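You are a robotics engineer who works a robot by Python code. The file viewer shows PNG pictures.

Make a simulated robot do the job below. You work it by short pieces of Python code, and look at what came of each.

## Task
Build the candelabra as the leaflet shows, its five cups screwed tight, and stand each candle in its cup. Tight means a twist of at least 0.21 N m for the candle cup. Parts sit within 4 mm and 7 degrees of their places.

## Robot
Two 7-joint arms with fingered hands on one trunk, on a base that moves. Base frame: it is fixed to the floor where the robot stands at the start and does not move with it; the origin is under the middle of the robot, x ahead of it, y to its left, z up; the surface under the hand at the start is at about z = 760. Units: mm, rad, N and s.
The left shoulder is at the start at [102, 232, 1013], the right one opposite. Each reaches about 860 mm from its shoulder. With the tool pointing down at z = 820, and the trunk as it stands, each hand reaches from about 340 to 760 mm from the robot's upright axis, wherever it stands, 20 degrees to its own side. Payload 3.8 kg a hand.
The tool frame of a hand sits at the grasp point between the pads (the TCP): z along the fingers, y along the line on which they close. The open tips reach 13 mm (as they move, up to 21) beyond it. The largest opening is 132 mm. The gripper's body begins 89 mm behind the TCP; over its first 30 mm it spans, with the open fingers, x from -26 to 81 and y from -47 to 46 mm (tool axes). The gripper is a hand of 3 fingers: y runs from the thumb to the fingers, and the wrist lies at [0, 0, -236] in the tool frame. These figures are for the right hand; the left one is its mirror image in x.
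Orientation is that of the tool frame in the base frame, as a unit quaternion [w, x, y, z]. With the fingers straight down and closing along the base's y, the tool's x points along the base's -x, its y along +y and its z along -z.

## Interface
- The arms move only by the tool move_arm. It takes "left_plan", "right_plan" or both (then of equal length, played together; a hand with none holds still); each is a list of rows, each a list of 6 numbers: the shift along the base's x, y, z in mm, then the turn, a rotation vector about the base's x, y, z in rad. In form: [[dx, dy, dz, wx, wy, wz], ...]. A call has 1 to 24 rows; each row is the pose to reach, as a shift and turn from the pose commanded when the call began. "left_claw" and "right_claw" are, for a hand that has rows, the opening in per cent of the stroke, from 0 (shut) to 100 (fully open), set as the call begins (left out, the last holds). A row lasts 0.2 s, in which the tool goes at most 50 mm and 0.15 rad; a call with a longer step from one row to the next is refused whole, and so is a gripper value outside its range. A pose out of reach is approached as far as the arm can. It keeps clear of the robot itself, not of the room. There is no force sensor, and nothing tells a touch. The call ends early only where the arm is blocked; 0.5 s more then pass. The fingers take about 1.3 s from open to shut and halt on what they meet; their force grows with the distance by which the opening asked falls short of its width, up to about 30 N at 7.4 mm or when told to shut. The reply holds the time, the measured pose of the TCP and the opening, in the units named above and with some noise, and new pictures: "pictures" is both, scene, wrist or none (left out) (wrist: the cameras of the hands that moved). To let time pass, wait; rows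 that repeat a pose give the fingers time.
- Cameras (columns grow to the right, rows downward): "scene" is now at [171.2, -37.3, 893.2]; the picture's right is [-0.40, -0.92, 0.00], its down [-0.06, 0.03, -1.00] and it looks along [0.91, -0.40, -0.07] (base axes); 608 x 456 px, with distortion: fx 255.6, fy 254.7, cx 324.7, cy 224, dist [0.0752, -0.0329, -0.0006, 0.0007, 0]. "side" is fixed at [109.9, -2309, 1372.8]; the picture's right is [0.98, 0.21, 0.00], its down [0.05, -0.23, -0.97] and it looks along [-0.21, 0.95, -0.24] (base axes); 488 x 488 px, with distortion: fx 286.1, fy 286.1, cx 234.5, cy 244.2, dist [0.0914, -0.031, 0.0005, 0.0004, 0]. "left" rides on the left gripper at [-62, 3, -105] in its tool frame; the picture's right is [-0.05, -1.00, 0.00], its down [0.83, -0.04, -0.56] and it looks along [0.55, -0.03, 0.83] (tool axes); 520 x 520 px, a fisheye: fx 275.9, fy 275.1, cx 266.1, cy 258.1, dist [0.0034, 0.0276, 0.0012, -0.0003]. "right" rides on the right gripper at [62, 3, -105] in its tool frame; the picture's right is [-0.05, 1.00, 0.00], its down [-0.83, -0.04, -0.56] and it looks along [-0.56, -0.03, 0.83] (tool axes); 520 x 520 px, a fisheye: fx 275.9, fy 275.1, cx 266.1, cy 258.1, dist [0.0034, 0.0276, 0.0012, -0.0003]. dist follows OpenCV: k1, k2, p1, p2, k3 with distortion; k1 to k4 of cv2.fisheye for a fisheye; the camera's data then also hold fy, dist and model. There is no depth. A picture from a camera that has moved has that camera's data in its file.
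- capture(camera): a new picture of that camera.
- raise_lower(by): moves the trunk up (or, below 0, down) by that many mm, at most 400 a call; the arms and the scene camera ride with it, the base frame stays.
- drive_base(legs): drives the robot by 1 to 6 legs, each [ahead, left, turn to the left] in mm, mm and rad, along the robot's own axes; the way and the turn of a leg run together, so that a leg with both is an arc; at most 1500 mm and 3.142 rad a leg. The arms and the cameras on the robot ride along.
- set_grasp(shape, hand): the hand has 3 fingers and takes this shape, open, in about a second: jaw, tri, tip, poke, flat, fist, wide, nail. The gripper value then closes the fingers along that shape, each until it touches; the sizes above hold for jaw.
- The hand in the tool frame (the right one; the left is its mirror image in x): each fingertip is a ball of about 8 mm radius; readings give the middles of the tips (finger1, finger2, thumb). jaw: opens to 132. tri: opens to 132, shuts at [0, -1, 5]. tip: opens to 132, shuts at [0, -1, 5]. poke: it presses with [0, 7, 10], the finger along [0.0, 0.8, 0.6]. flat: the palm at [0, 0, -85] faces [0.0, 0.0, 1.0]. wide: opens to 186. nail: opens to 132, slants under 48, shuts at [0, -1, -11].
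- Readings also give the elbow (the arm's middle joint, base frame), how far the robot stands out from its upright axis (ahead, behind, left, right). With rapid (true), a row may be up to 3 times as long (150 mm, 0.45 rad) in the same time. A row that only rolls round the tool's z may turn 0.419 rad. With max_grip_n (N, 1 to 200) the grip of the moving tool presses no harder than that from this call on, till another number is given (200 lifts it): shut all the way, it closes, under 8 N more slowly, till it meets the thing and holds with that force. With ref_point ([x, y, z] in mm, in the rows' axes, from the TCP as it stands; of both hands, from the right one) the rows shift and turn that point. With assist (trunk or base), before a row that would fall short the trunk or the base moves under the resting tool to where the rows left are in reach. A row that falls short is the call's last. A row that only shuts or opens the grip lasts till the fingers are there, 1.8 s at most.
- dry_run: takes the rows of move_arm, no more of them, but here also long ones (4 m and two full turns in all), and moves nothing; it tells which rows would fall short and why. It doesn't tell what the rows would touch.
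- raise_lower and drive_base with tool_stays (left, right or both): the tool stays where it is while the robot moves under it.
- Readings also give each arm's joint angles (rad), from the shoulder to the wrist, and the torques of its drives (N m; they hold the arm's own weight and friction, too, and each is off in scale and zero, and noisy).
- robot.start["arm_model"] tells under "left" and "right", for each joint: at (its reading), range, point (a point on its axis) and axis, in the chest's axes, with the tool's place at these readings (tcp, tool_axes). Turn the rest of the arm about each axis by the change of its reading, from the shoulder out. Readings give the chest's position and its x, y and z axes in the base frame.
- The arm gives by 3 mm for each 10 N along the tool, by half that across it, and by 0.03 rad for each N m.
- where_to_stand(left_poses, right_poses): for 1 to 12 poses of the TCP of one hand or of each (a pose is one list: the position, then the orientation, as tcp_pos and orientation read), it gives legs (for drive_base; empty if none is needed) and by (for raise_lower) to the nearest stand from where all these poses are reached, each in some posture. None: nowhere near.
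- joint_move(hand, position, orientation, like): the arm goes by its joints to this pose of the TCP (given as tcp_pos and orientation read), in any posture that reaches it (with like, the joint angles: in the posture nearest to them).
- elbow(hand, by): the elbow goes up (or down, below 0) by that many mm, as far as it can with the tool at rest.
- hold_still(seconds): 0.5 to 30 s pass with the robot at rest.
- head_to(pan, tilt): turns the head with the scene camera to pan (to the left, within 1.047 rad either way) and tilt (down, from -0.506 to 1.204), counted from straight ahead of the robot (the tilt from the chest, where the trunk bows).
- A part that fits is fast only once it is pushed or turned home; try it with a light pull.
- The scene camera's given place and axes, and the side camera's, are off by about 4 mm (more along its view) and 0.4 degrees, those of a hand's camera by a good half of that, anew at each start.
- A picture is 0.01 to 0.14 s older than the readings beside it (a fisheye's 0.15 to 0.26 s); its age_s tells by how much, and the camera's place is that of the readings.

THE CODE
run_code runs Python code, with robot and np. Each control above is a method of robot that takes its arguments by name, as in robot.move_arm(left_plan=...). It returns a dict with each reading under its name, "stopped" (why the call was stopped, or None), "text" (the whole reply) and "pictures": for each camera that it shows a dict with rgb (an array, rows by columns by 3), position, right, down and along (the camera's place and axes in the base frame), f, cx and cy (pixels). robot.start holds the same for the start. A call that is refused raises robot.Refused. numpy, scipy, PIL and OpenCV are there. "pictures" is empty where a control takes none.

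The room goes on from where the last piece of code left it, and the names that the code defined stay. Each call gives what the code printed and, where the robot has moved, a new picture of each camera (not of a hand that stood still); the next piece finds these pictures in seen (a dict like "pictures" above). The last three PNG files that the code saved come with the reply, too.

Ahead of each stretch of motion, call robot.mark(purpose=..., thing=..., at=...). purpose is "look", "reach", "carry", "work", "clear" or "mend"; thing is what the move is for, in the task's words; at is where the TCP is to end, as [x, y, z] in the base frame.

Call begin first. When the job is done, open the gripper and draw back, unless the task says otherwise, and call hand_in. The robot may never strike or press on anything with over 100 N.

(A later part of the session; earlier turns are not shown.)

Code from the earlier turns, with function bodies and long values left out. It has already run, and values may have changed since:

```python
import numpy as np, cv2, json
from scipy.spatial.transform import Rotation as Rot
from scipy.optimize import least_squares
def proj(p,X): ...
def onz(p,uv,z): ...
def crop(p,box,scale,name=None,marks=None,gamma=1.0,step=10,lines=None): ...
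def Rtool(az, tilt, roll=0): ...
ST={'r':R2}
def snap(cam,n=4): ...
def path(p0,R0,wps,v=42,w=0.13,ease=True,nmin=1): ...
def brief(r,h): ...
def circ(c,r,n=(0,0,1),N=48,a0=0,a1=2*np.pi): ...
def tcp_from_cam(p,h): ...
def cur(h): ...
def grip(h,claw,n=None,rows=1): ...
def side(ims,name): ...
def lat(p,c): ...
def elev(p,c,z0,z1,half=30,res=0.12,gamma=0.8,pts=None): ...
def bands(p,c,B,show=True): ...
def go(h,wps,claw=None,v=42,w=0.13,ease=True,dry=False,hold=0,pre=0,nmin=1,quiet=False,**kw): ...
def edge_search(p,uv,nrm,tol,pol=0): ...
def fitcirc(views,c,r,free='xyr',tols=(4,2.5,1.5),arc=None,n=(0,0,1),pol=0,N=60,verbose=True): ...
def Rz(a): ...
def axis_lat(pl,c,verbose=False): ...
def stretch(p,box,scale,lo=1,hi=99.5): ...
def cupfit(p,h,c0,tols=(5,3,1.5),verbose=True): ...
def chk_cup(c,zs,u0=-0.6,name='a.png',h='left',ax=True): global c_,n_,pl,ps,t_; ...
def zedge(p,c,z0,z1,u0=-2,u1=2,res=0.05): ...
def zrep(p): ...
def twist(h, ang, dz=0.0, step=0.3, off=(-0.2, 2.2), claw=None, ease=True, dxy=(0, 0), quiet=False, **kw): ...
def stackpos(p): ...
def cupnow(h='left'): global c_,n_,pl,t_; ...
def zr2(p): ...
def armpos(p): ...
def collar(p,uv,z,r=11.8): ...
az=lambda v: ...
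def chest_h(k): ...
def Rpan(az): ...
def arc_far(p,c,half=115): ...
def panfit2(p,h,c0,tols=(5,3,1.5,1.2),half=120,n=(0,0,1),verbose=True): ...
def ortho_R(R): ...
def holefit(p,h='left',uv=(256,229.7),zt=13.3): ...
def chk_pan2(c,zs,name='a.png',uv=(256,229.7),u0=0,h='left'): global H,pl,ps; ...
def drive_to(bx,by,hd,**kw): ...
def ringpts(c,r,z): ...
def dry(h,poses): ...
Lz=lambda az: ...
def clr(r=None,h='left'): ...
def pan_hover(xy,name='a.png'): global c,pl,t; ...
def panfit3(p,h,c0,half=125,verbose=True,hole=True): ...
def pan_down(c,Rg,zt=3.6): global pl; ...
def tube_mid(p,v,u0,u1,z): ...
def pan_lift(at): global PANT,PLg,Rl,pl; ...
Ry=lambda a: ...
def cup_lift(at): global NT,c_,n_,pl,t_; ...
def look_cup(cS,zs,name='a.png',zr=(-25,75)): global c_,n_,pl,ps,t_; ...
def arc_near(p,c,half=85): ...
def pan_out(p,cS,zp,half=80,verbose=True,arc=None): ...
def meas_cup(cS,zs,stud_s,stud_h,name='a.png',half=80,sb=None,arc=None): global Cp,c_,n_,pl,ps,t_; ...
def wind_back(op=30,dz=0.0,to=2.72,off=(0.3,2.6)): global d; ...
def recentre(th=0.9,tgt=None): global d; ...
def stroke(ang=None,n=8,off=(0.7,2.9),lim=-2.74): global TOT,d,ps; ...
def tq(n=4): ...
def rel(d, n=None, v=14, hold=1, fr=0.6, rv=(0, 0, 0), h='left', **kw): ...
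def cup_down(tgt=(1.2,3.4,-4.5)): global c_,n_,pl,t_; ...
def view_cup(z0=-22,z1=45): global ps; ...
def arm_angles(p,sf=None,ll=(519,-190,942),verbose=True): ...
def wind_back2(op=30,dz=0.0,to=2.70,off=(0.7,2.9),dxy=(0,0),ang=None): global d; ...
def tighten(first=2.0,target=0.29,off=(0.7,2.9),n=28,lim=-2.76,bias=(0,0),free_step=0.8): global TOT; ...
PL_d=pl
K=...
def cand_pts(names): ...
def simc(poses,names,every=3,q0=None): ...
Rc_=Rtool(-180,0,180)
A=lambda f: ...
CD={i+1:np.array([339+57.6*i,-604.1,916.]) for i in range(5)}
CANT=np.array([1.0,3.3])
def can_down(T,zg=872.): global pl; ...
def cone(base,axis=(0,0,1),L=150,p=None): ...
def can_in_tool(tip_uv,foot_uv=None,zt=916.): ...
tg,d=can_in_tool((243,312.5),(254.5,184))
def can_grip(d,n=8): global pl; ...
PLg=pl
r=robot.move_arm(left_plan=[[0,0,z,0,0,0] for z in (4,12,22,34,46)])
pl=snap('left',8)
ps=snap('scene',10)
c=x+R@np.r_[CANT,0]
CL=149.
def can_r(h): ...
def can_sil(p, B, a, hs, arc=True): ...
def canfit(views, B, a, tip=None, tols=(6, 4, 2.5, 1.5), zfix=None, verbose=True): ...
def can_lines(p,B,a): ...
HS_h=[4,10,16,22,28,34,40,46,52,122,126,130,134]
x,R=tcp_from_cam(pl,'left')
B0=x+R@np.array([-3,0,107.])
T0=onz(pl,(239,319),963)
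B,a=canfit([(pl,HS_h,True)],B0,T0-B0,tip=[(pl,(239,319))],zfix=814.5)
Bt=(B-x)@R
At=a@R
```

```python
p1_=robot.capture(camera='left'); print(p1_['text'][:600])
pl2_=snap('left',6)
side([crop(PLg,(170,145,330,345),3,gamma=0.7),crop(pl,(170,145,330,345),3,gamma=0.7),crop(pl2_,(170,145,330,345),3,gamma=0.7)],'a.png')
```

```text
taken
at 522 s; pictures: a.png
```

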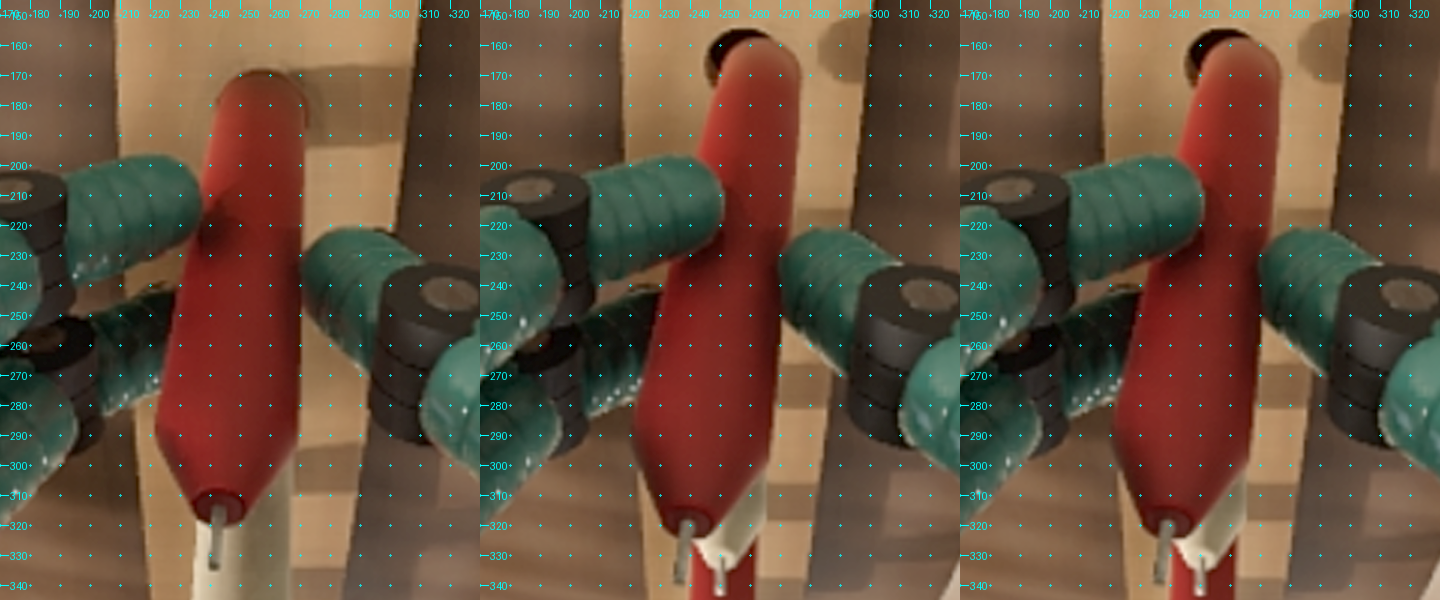

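```python
def upright(At,az=-180):
    R0=Rtool(az,0,180); a=R0@At; v=np.cross(a,[0,0,1.]); s=np.linalg.norm(v)
    return Rot.from_rotvec(v/max(s,1e-9)*np.arcsin(s)).as_matrix()@R0
R1=upright(At); F=lambda p:np.array(p,float)-R1@Bt
k=K['LL']
wps=[(F([574,-585,885]),R1),(F([565,-480,1005]),R1),(F([545,-350,1046]),R1),(F([525,-235,1038]),R1),(F(k+[0,-2,50]),R1),(F(k+[0,0,12]),R1)]
x,R=cur('left'); P_=path(x,R,wps,v=36)
for p,Rr in P_: print((p+Rr@Bt).round(),end=' ')
r=go('left',wps,v=36,hold=3)
pl=snap('left',8); ps=snap('scene',10); x,R=tcp_from_cam(pl,'left')
side([crop(pl,(200,125,310,345),3.8,gamma=0.7,lines=can_lines(pl,x+R@Bt,R@At)+[(circ(k,12.47),1)]),elev(ps,k,920,1120,half=40,res=0.24)],'a.png')
```

```text
[ 574. -607.  833.] [ 575. -594.  867.] [ 574. -578.  899.] [ 573. -560.  929.] [ 571. -538.  957.] [ 568. -513.  981.] [ 566. -485. 1002.] [ 562. -454. 1018.] [ 557. -422. 1032.] [ 551. -388. 1041.] [ 546. -354. 1046.] [ 540. -319. 1045.] [ 534. -285. 1044.] [ 528. -250. 1040.] [ 522. -218. 1030.] [ 519. -194. 1004.] [ 518. -188.  970.] [ 518. -188.  954.] left t 526.7 stop None tcp [ 520.2 -191.  1061.8] z [-0.058  0.056 -0.997] y [-0.004  0.998  0.056] w 10.7 
   q [ 2.46  1.65 -1.84  1.83 -1.15  1.71 -0.69] elb [322.9, 8.3, 1267.3] leafclear 128 tau [6.33, -3.76, 3.16, -1.07, -0.21, 0.07, -0.01]
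   NOTE ["left joints allow a turn about the tool's z of: [2.269, -3.665]"]
at 527 s; pictures: scene, left, side, a.png
```

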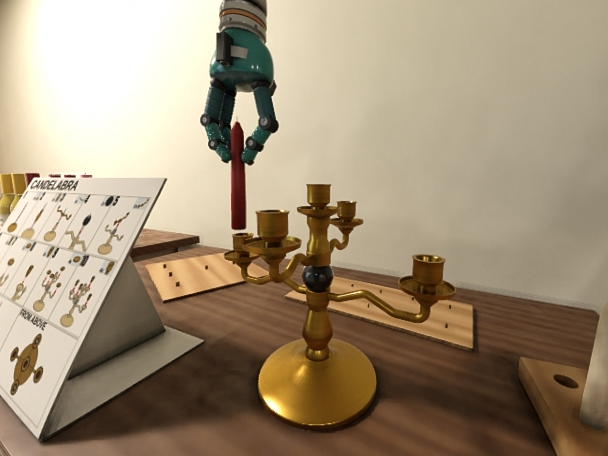

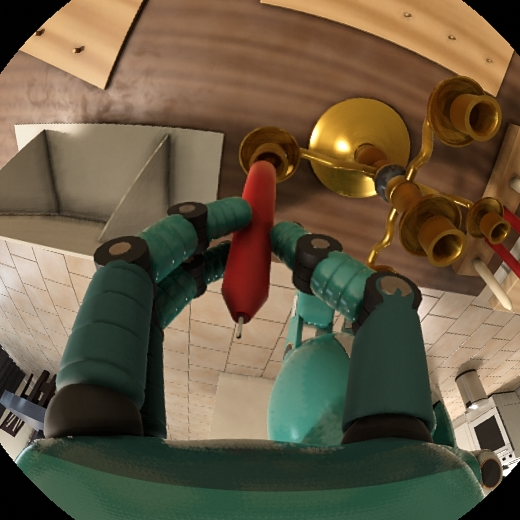

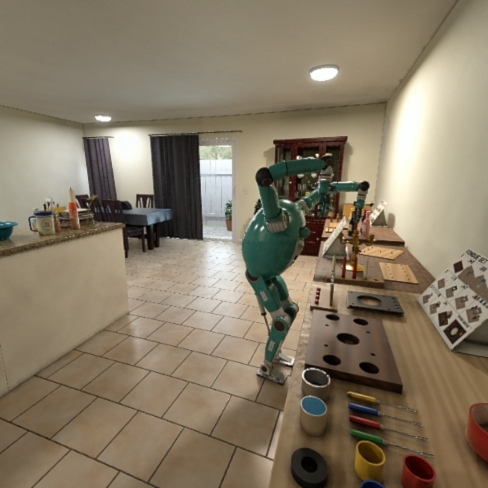

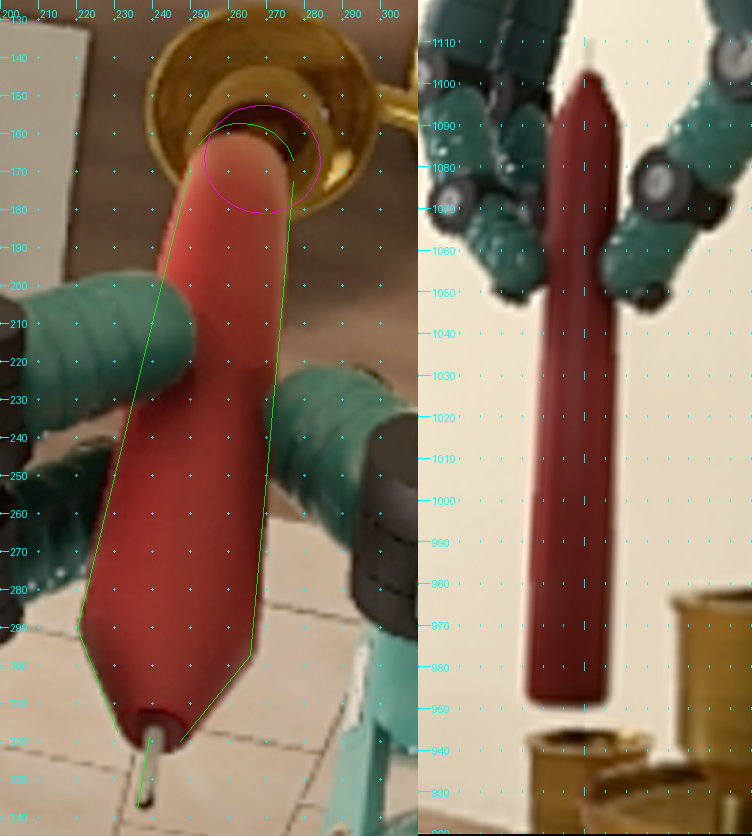

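```python
CL=150.5
def rimfit(p,k,half=80):
    C=fitcirc(p,k,16.2,free='xy',tols=(4,2.5),arc=arc_near(p,k,half),N=40,verbose=False)
    C2=fitcirc(p,k,12.47,free='xy',tols=(3,1.5),arc=arc_near(p,k,half),N=40,pol=1,verbose=False)
    print('rim outer',C[:2].round(2),'inner',C2[:2].round(2)); return C[:3],C2[:3]
B,a=canfit([(pl,HS_h,True)],x+R@Bt+[-1,1,0],R@At,tip=[(pl,(240.7,317.7))],zfix=951.9)
Bt=(B-x)@R; At=a@R; print('tool foot',Bt.round(2),'axis',At.round(3),'at pads',(Bt+At*(5-Bt[2])/At[2]).round(2))
Co,Ci=rimfit(pl,k)
o,pts=bands(ps,k,[(956,964,10.8,3,-4),(990,1000,10,3,-2.5),(1030,1040,9.2,3,-1.2),(1080,1088,8.4,3,0.3),(937,940.5,14.3,2,0.7)])
Ls=lat(ps,k); print('hand says foot lat',Ls@(B-Ci),'axis lat',Ls@a)
crop(pl,(230,125,305,200),10,'a.png',gamma=0.7,lines=can_lines(pl,B,a)+[(circ(Ci,12.47),1),(circ(Ci,16.2),2)])
```

```text
candle foot [ 516.21 -183.05  952.21] axis [ 0.025 -0.019  1.   ] med res 0.19
tool foot [ -0.57  -0.13 107.59] axis [ 0.028  0.038 -0.999] at pads [2.34 3.76 5.  ]
rim outer [ 514.79 -187.47] inner [ 518.9 -187. ]
scene lat [ 0.61 -0.79  0.  ] z960:-3.74(r10.3) z995:-2.89(r10.1) z1035:-1.26(r9.1) z1084:0.05(r8.8) z939:1.06(r14.3)
hand says foot lat -4.770579908069517 axis lat 0.030426430034282068
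at 527 s; pictures: a.png
```

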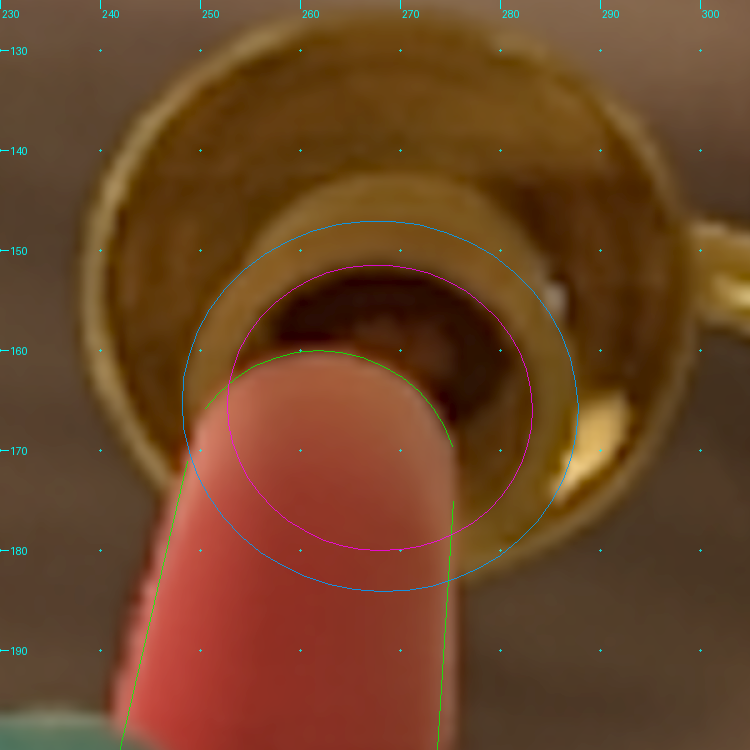

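```python
def can_corr(B,a,d,v=5,hold=2,gain=1.0):
    x,R=tcp_from_cam(pl,'left'); rv=Rot.from_rotvec(np.cross(a,[0,0,1.])*gain)
    dd=rv.apply(x-B)-(x-B)+np.array(d,float); return rel(dd,v=v,rv=rv.as_rotvec(),hold=hold,fr=0.8)
def can_look(k,tip_uv=None,zfoot=None,us=0.0,rim=(-5,-1.5),half=80,name='a.png'):
    global pl,ps,B,a,Bt,At,Ci
    pl=snap('left',8); ps=snap('scene',10); x,R=tcp_from_cam(pl,'left'); B=x+R@Bt; a=R@At
    B,a=canfit([(pl,HS_h,True)],B,a,tip=[(pl,tip_uv or proj(pl,B+a*CL))],zfix=zfoot or B[2],tols=(4,2.5,1.5))
    Bt=(B-x)@R; At=a@R; print('tcp',x.round(1),'tool foot',Bt.round(2),'axis',At.round(3))
    Ci=fitcirc(pl,k,12.47,free='xy',tols=(3,1.5),arc=arc_near(pl,k,half),N=40,pol=1)[:3]; Ls=lat(ps,k); ub=Ls@(B-Ci)+us; la=Ls@a
    z0=max(B[2],k[2]+2)
    o,pts=bands(ps,k,[(z0+5,z0+13,10.6,3,ub+la*9),(z0+40,z0+50,10,3,ub+la*45),(B[2]+126,B[2]+134,8.5,3,ub+la*130),(k[2]+rim[0],k[2]+rim[1],14.3,2,us)])
    print('hand: d',(Ci-B)[:2].round(2),'lat',round(Ls@(Ci-B),2),'axis lat',round(la,3),'| scene: lat',round(o[3,1]-o[0,1]+9*(o[2,1]-o[0,1])/(o[2,0]-o[0,0]),2),'axis lat',round((o[2,1]-o[0,1])/(o[2,0]-o[0,0]),3))
    u,v=proj(pl,k)
    side([crop(pl,(u-35,v-35,u+35,v+35),8,gamma=0.7,lines=can_lines(pl,B,a)+[(circ(Ci,12.47),1)]),crop(pl,(210,280,275,345),4,gamma=0.7,lines=can_lines(pl,B,a)),elev(ps,k,k[2]-30,k[2]+175,half=36,res=0.26,pts=pts)],name)
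r=can_corr(B,a,np.r_[(Ci-B)[:2],-7.0])
can_look(Ci*[1,1,0]+[0,0,942],us=0.0)
```

```text
left t 527.8 stop None tcp [ 520.4 -192.2 1054.4] z [-0.04   0.038 -0.998] y [-0.003  0.999  0.038] w 10.7 
   q [ 2.45  1.66 -1.84  1.85 -1.16  1.67 -0.68] elb [321.5, 8.1, 1266.0] leafclear 122 tau [6.88, -3.76, 3.16, -1.25, -0.18, 0.13, -0.02]
   NOTE ["left joints allow a turn about the tool's z of: [2.269, -3.665]"]
candle foot [ 516.55 -187.59  945.53] axis [ 0.014 -0.002  1.   ] med res 0.17
tcp [ 520.4 -191.7 1052.8] tool foot [ -0.4   -0.04 107.38] axis [ 0.025  0.037 -0.999]
circle [ 517.35 -186.73  942.     12.47] med res 0.13
scene lat [ 0.61 -0.79  0.  ] z955:0.91(r10.0) z991:1.22(r9.9) z1076:1.84(r8.6) z939:1.11(r14.3)
hand: d [0.81 0.87] lat -0.19 axis lat 0.01 | scene: lat 0.28 axis lat 0.008
at 528 s; pictures: scene, left, side, a.png
```

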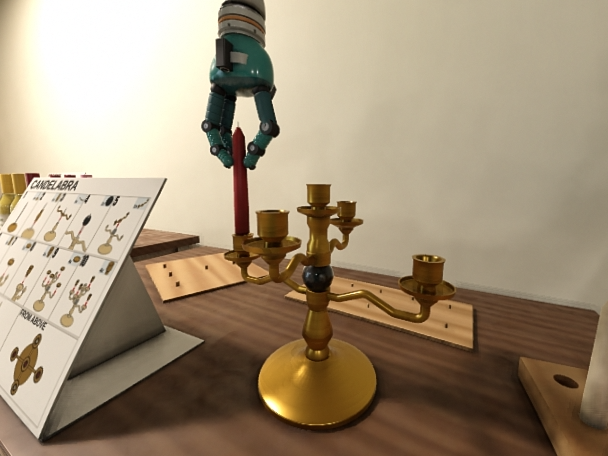

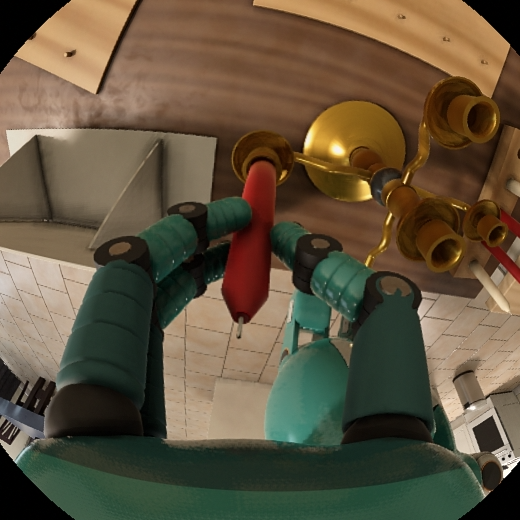

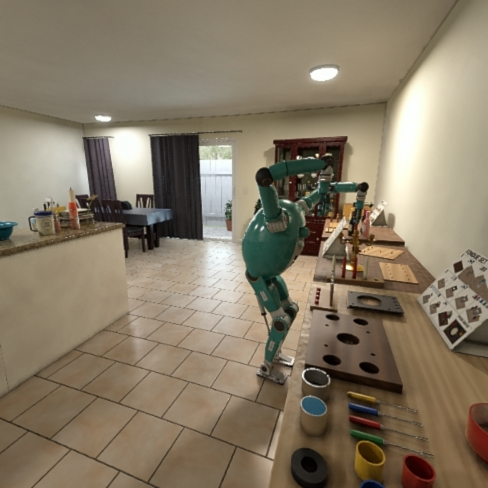

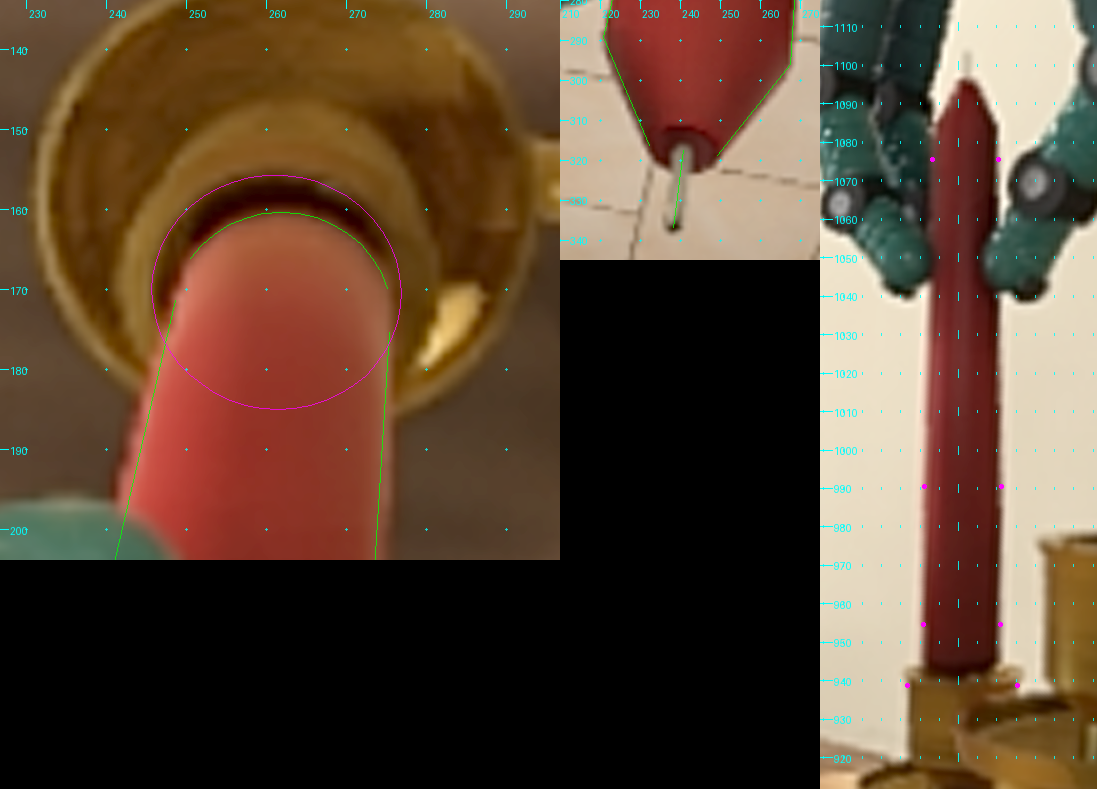

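```python
kk=fitcirc(PL_d,(415.3,-305.8,992.5),12.47,free='xyz',tols=(2,1.5),pol=1)[:3]
qs=stretch(PL_d,(236,196,272,230),1)
crop(qs,(225,180,285,240),12,'a.png',gamma=0.7,step=5,marks=[kk-[0,0,z] for z in (10,15,20,25)],lines=[circ(kk,12.47),(circ(kk-[0,0,20],12),1)])
```

```text
circle [ 415.42 -304.97  990.86   12.47] med res 0.12
at 528 s; pictures: a.png
```

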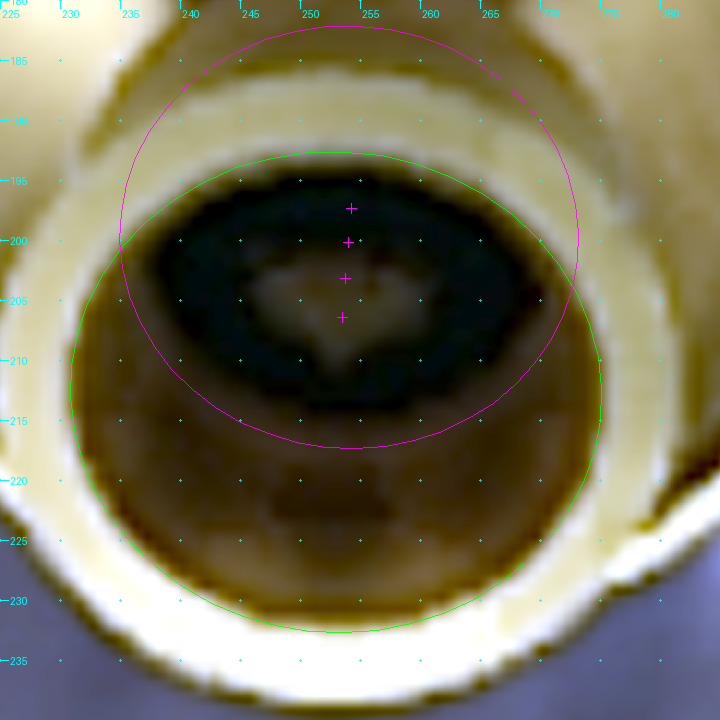

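```python
k=np.r_[Ci[:2],942.]
rows=[[0.6,0.45,-1.5,0,0,0]]+[[0.7,0.5,-z,0,0,0] for z in (4,7.5,11,15,18.5,21.5)]
r=robot.move_arm(left_plan=rows); ST['r']=r; brief(r,'left')
def can_chk(k,name='a.png'):
    global pl,ps
    pl=snap('left',6); ps=snap('scene',10); x,R=tcp_from_cam(pl,'left'); B=x+R@Bt; a=R@At; u,v=proj(pl,k)
    zt=zedge(ps,k,B[2]+CL-5,B[2]+CL+4,lat(ps,k)@(B+a*CL-k)-1.5,lat(ps,k)@(B+a*CL-k)+3.5); print('tcp',x.round(1),'foot by hand',B.round(1),'tip by scene',round(zt,1),'depth',round(k[2]-zt+CL,1))
    side([crop(pl,(200,130,310,345),3.7,gamma=0.7,lines=can_lines(pl,B,a)),elev(ps,k,k[2]-40,k[2]+165,half=36,res=0.26)],name)
can_chk(k)
```

```text
left t 529.5 stop None tcp [ 522.2 -191.9 1032.3] z [-0.04   0.038 -0.998] y [-0.003  0.999  0.038] w 10.7 
   q [ 2.41  1.67 -1.85  1.88 -1.18  1.62 -0.68] elb [322.2, 10.0, 1257.2] leafclear 107 tau [6.49, -3.23, 3.1, -1.04, -0.23, 0.03, 0.02]
   NOTE ["left joints allow a turn about the tool's z of: [2.269, -3.665]"]
tcp [ 522.1 -191.7 1031.5] foot by hand [ 518.2 -187.3  924.3] tip by scene 1074.3 depth 18.2
at 530 s; pictures: scene, left, side, a.png
```

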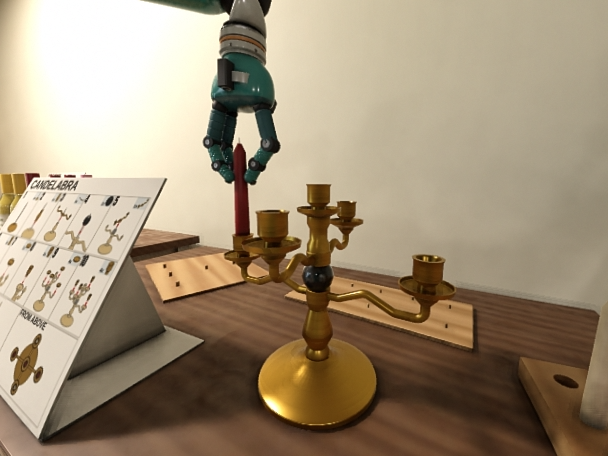

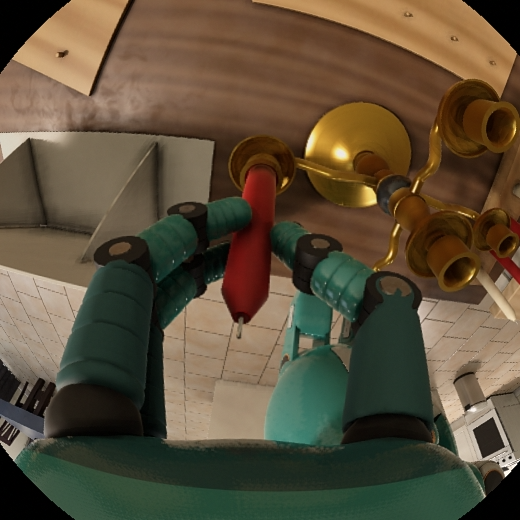

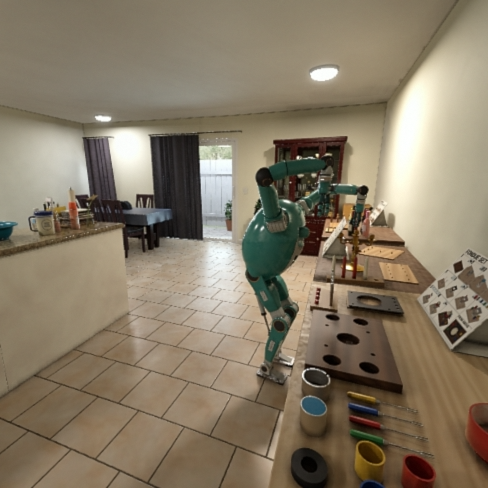

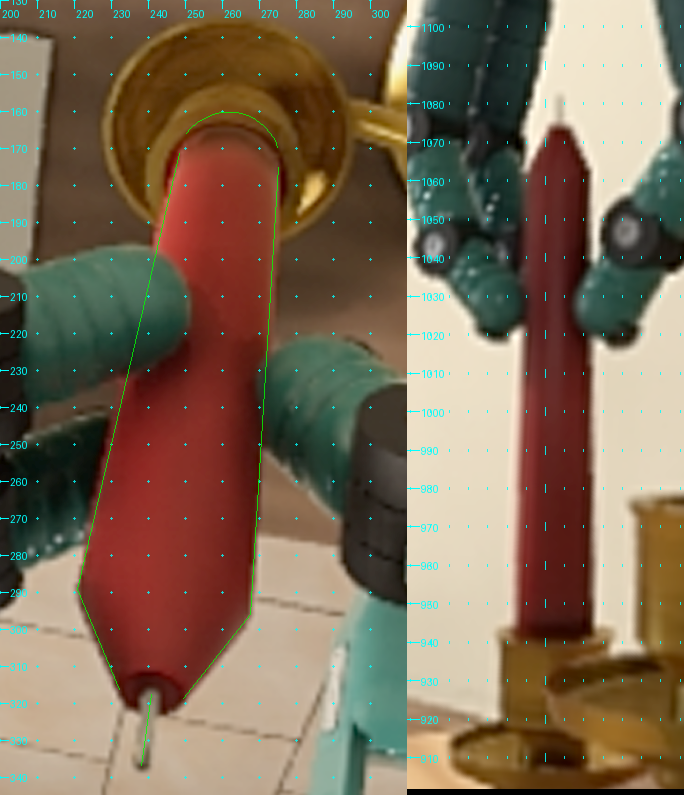

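```python
def feel(n=3,step=2.2,th=1.5):
    t0=np.array(ST['r']['left_joint torques']); z0=ST['r']['left_tcp_pos'][2]
    for i in range(n):
        r=robot.move_arm(left_plan=[[0,0,-step,0,0,0]]); ST['r']=r; t=np.array(r['left_joint torques']); dt=t-t0
        print(i,'z',round(r['left_tcp_pos'][2]-z0,1),'dtau',dt.round(2))
        if -dt[0]-dt[2]>th: break
feel(2)
can_chk(k)
```

```text
0 z -1.0 dtau [-0.31 -0.75 -0.19 -0.11  0.07  0.1  -0.07]
1 z -4.0 dtau [-1.08 -0.27 -0.9   0.05  0.01  0.   -0.03]
tcp [ 524.3 -191.5 1029.2] foot by hand [ 520.7 -187.2  922. ] tip by scene 1072.3 depth 20.2
at 531 s; pictures: scene, side, a.png
```

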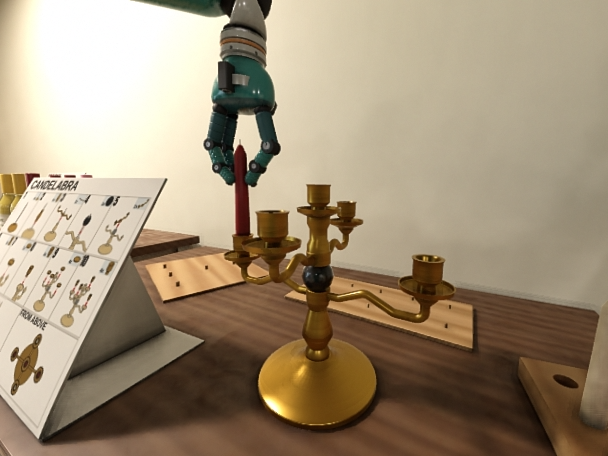

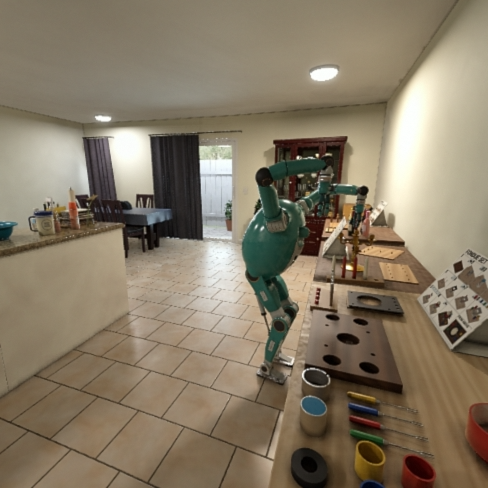

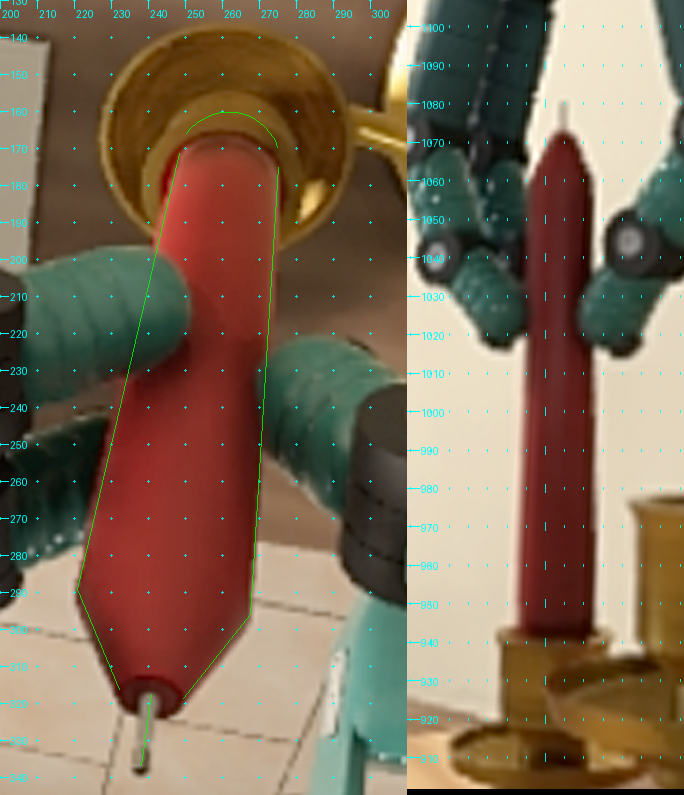

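```python
feel(1,step=1.6)
can_chk(k)
```

```text
0 z 0.3 dtau [-1.46  0.04 -0.58  0.69 -0.1  -0.16 -0.04]
tcp [ 522.  -192.7 1028.4] foot by hand [ 518.7 -188.9  921.2] tip by scene 1072.4 depth 20.1
at 531 s; pictures: scene, side, a.png
```

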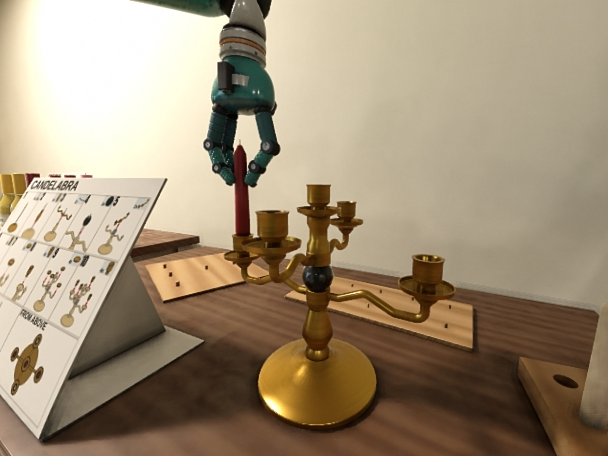

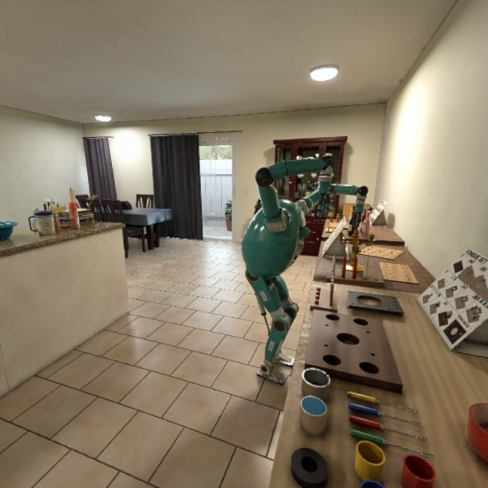

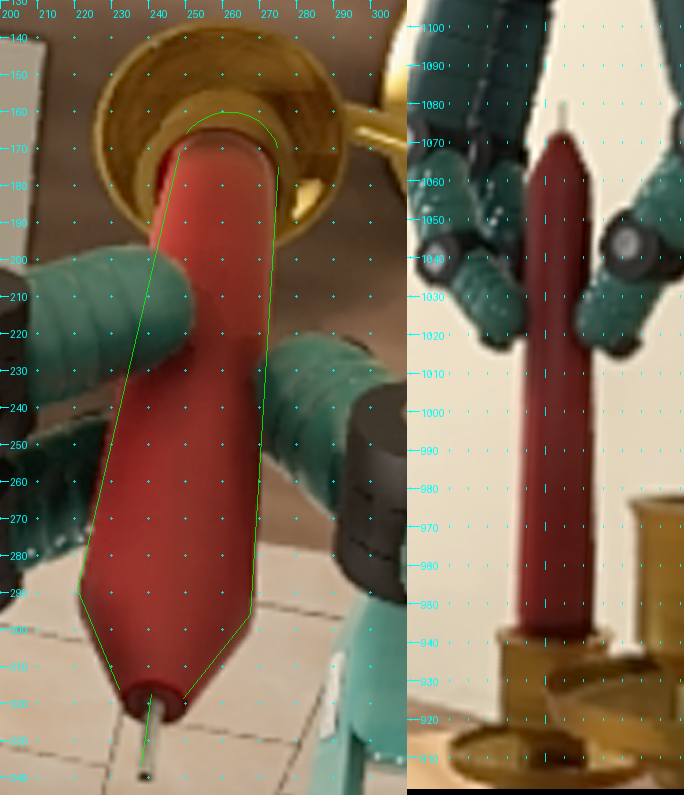

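```python
robot.mark(purpose='clear',thing='red candle',at=[520.,-191.,1108.])
r=grip('left',32)
x,R=cur('left')
r=go('left',[(x+[-2,0,40],R),(x+[-3,0,80],Rc_)],v=26)
pl=snap('left',6); ps=snap('scene',10)
def can_stand(k,name='b.png',us=0,rim=(-5,-1.5)):
    o,pts=bands(ps,k,[(k[2]+5,k[2]+15,10.3,3,us),(k[2]+50,k[2]+60,9.4,4,us),(k[2]+104,k[2]+114,8.5,5,us),(k[2]+rim[0],k[2]+rim[1],14.3,2.5,us)])
    zt=zedge(ps,k,k[2]+124,k[2]+135,o[2,1]-2,o[2,1]+2); print('lean',round((o[2,1]-o[0,1])/(o[2,0]-o[0,0]),3),'tip',round(zt,1),'depth',round(k[2]-zt+CL,1))
    return elev(ps,k,k[2]-40,k[2]+165,half=36,res=0.26,pts=pts)
u,v=proj(pl,k+[0,0,60]); side([can_stand(k,us=2),crop(pl,(u-50,v-50,u+50,v+70),5,gamma=0.7,lines=cone(k-[0,0,20],p=pl))],'a.png')
```

```text
left t 532.6 stop None tcp [ 520.6 -192.6 1026.8] z [-0.036  0.036 -0.999] y [-0.005  0.999  0.036] w 42.7 
   q [ 2.4   1.67 -1.85  1.89 -1.19  1.6  -0.68] elb [321.9, 12.9, 1257.9] leafclear 103 tau [6.34, -3.42, 3.02, -1.16, -0.18, 0.09, -0.02]
   NOTE ["left joints allow a turn about the tool's z of: [2.269, -3.665]"]
   tips [[-12.8, 28.6, 5.3], [11.4, 28.8, 5.2], [0.4, -30.0, 4.0]]
left t 534.1 stop None tcp [ 520.  -194.4 1105.7] z [ 0.004  0.004 -1.   ] y [-0.     1.     0.004] w 42.8 
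   q [ 2.53  1.66 -1.79  1.8  -1.12  1.76 -0.69] elb [315.0, 8.7, 1274.7] leafclear 161 tau [6.04, -5.29, 2.97, -1.58, -0.19, 0.12, -0.04]
   NOTE ["left joints allow a turn about the tool's z of: [2.269, -3.665]"]
scene lat [ 0.62 -0.79  0.  ] z952:2.70(r10.2) z997:2.70(r9.4) z1051:2.74(r8.4) z939:2.46(r14.3)
lean 0.0 tip 1072.7 depth 19.8
at 534 s; pictures: scene, left, side, a.png
```

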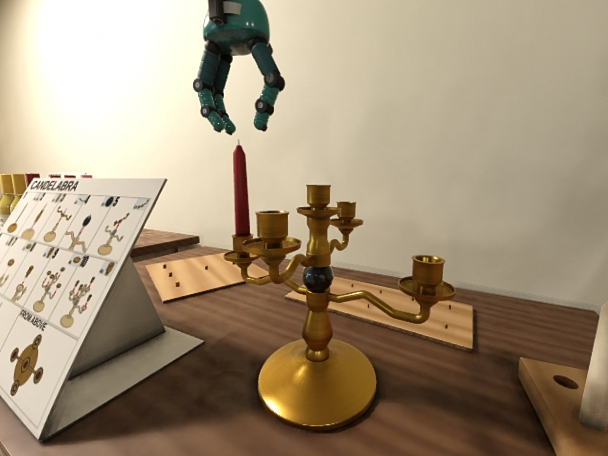

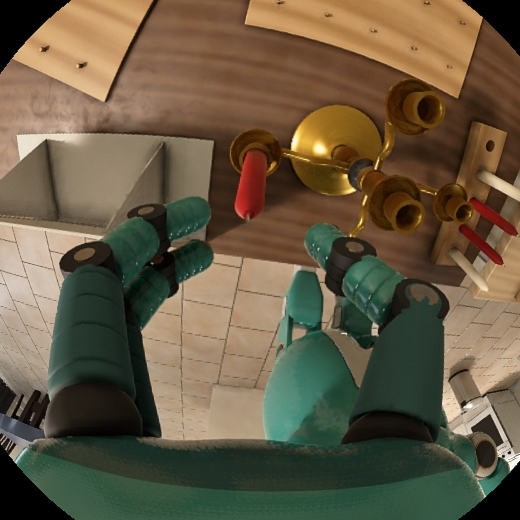

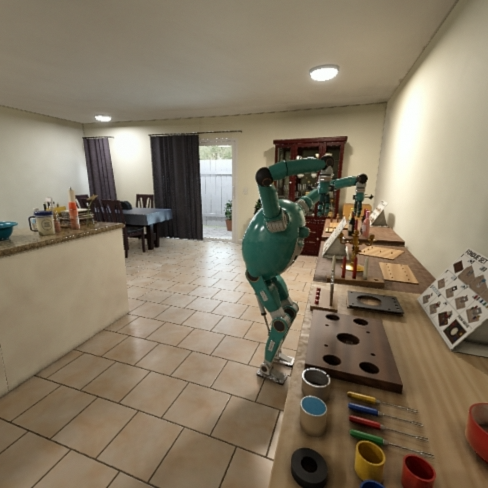

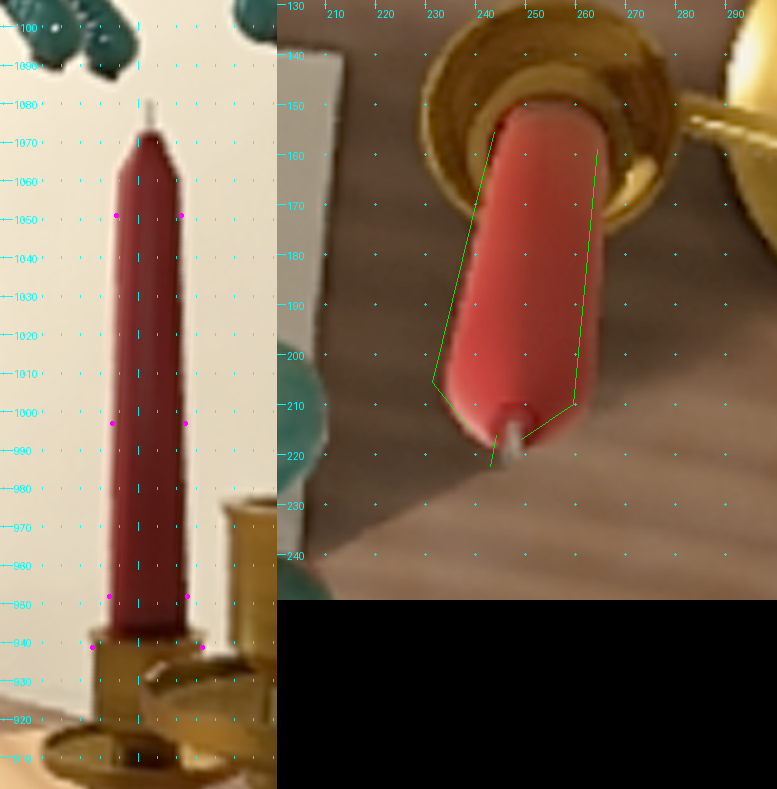

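```python
K['LL']=np.array([518.3,-188.3,942.]); PLK=pl
CANT=np.array([0.7,3.3])
def can_hover(n,via,thing):
    global pl,ps
    ph=np.r_[CD[n][:2],962]-Rc_@np.r_[CANT,0]
    robot.mark(purpose='reach',thing=thing,at=[float(ph[0]),float(ph[1]),872.])
    wps=[(np.array(v,float),Rc_) for v in via]+[(ph+[0,8,22],Rc_),(ph,Rc_)]
    r=go('left',wps,hold=2); pl=snap('left',8); T=CD[n]; u,v=proj(pl,T)
    crop(pl,(u-45,v-75,u+45,v+30),7,'a.png',gamma=0.7,lines=cone(T-[0,0,150],p=pl)+[circ(np.r_[T[:2],785],11.5)]); clr()
can_hover(4,[(520,-235,1120),(520,-350,1105),(516,-505,1040)],'ivory candle')
```

```text
left t 537.0 stop None tcp [ 512.8 -604.   962.8] z [-0.002 -0.006 -1.   ] y [-0.     1.    -0.006] w 43.0 
   q [ 2.33  0.52 -1.8   1.27 -1.02  1.31 -0.23] elb [420.1, -322.7, 1259.9] leafclear 251 tau [14.44, 3.96, 2.16, -1.77, -0.28, -0.05, 0.05]
   NOTE ["left joints allow a turn about the tool's z of: [2.793, -3.665]"]
clear of candelabra 189 leaflet 251
at 537 s; pictures: scene, left, side, a.png
```

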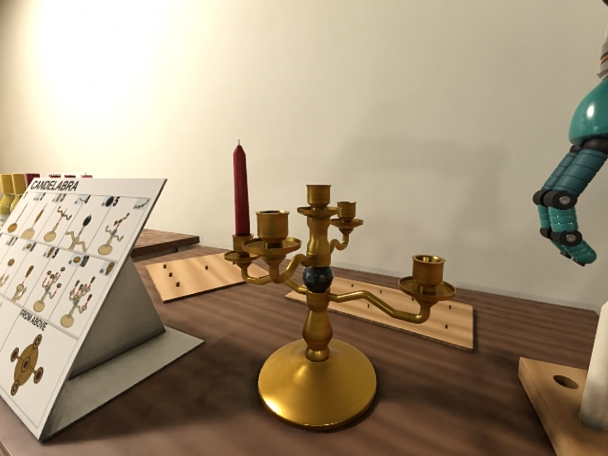

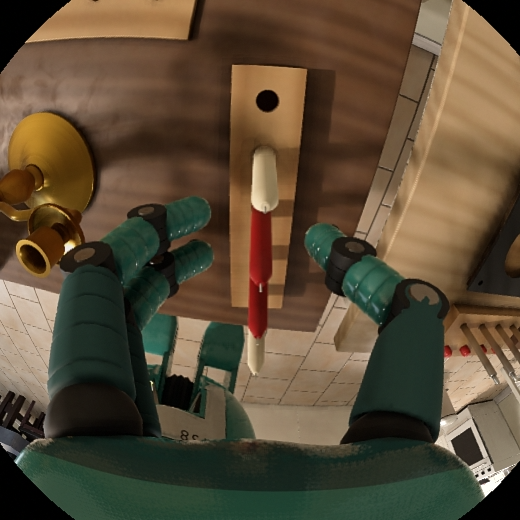

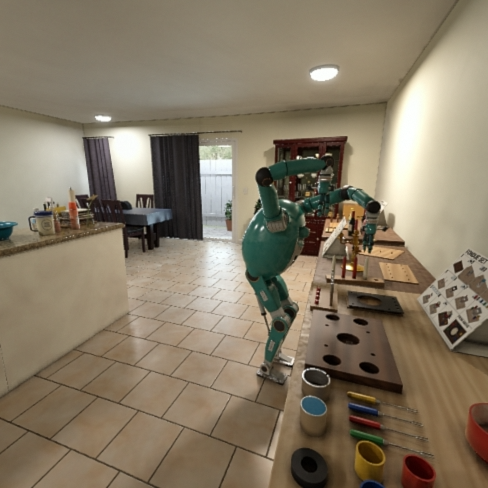

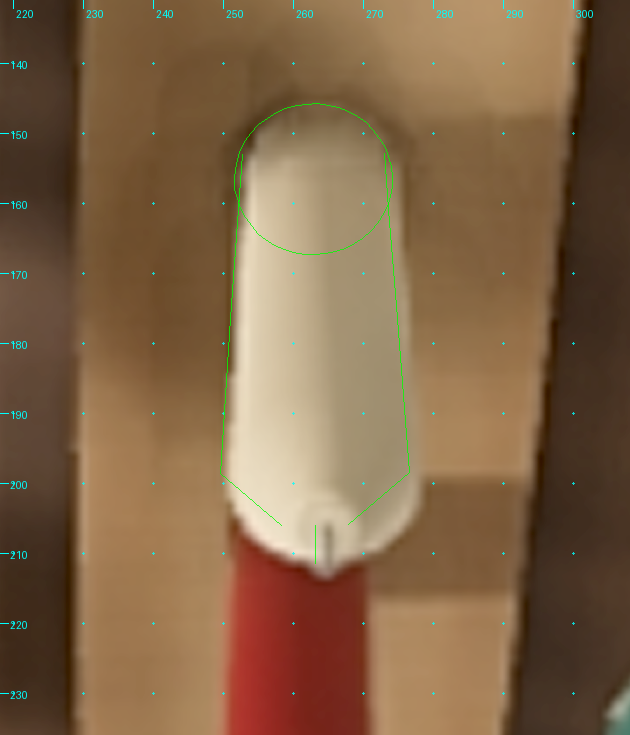

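```python
T=onz(pl,(264.4,205.8),916); print(T); can_down(T)
```

```text
[ 511.914 -604.902  916.   ]
left t 538.3 stop None tcp [ 510.4 -608.9  874.6] z [-0.002 -0.006 -1.   ] y [-0.     1.    -0.006] w 43.0 
   q [ 2.2   0.46 -1.85  1.28 -1.12  1.17 -0.18] elb [433.2, -336.6, 1212.4] leafclear 234 tau [14.5, 3.99, 2.18, -1.2, -0.25, -0.06, 0.02]
   NOTE ["left joints allow a turn about the tool's z of: [2.793, -3.665]"]
tcp [ 509.6 -607.5  872.7]
at 538 s; pictures: scene, left, side, a.png
```

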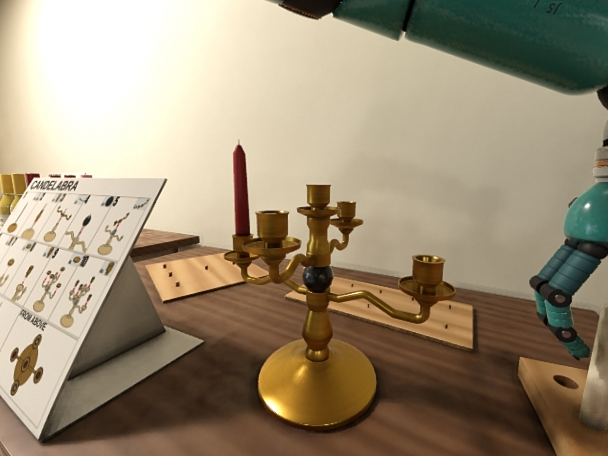

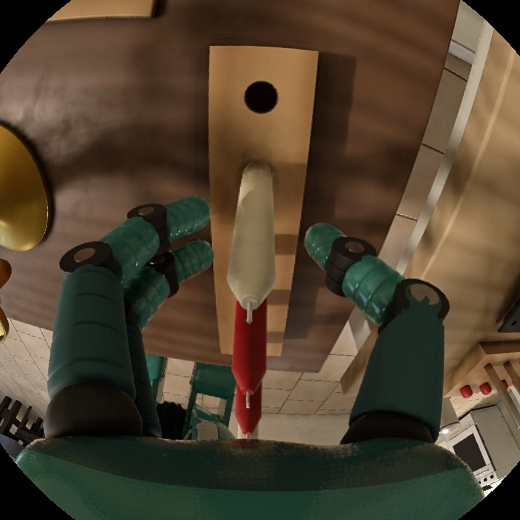

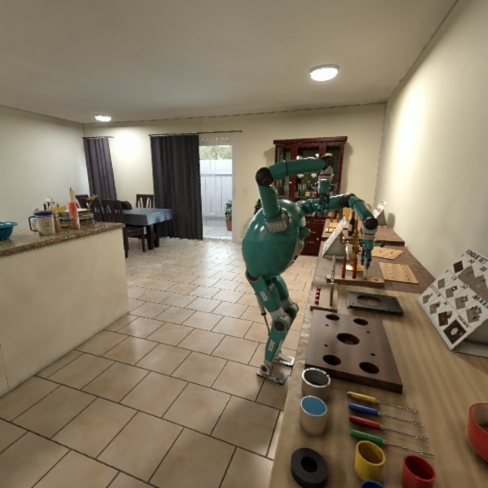

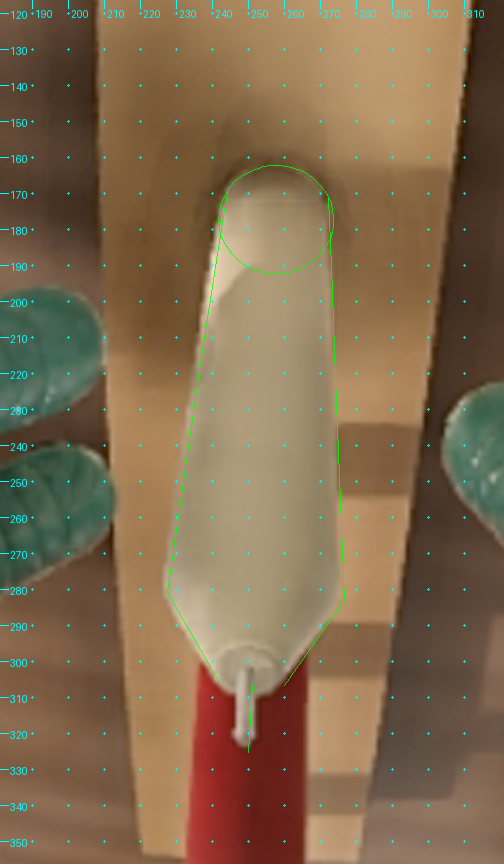

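```python
tg,d=can_in_tool((249.8,302),(257,177)); print(d)
def can_centre(d,op=17):
    global pl
    r=robot.move_arm(left_plan=[[float(d[0]*f),float(d[1]*f),0,0,0,0] for f in (0.6,1,1)],left_claw=float(op),max_grip_n=20); ST['r']=r; brief(r,'left')
    pl=snap('left',6); x,R=tcp_from_cam(pl,'left'); T=x+R@np.r_[CANT,0]; T[2]=916
    crop(pl,(200,150,310,340),4.4,'a.png',gamma=0.7,lines=cone(T-[0,0,150],p=pl)+[circ(np.r_[T[:2],785],11.5)])
can_centre(d)
```

```text
tip [ -4.    2.8 -43.3] foot [-3.3  3.6 87.7] at pads [-3.7  3.1  5. ]
[ 4.44  -0.218 -0.008]
left t 539.4 stop None tcp [ 513.6 -610.9  874.4] z [-0.002 -0.006 -1.   ] y [-0.     1.    -0.006] w 22.8 
   q [ 2.19  0.45 -1.85  1.26 -1.12  1.18 -0.2 ] elb [434.5, -338.0, 1210.9] leafclear 234 tau [14.92, 3.86, 2.14, -1.34, -0.22, 0.01, 0.01]
   NOTE ["left joints allow a turn about the tool's z of: [2.793, -3.665]"]
at 539 s; pictures: scene, left, side, a.png
```

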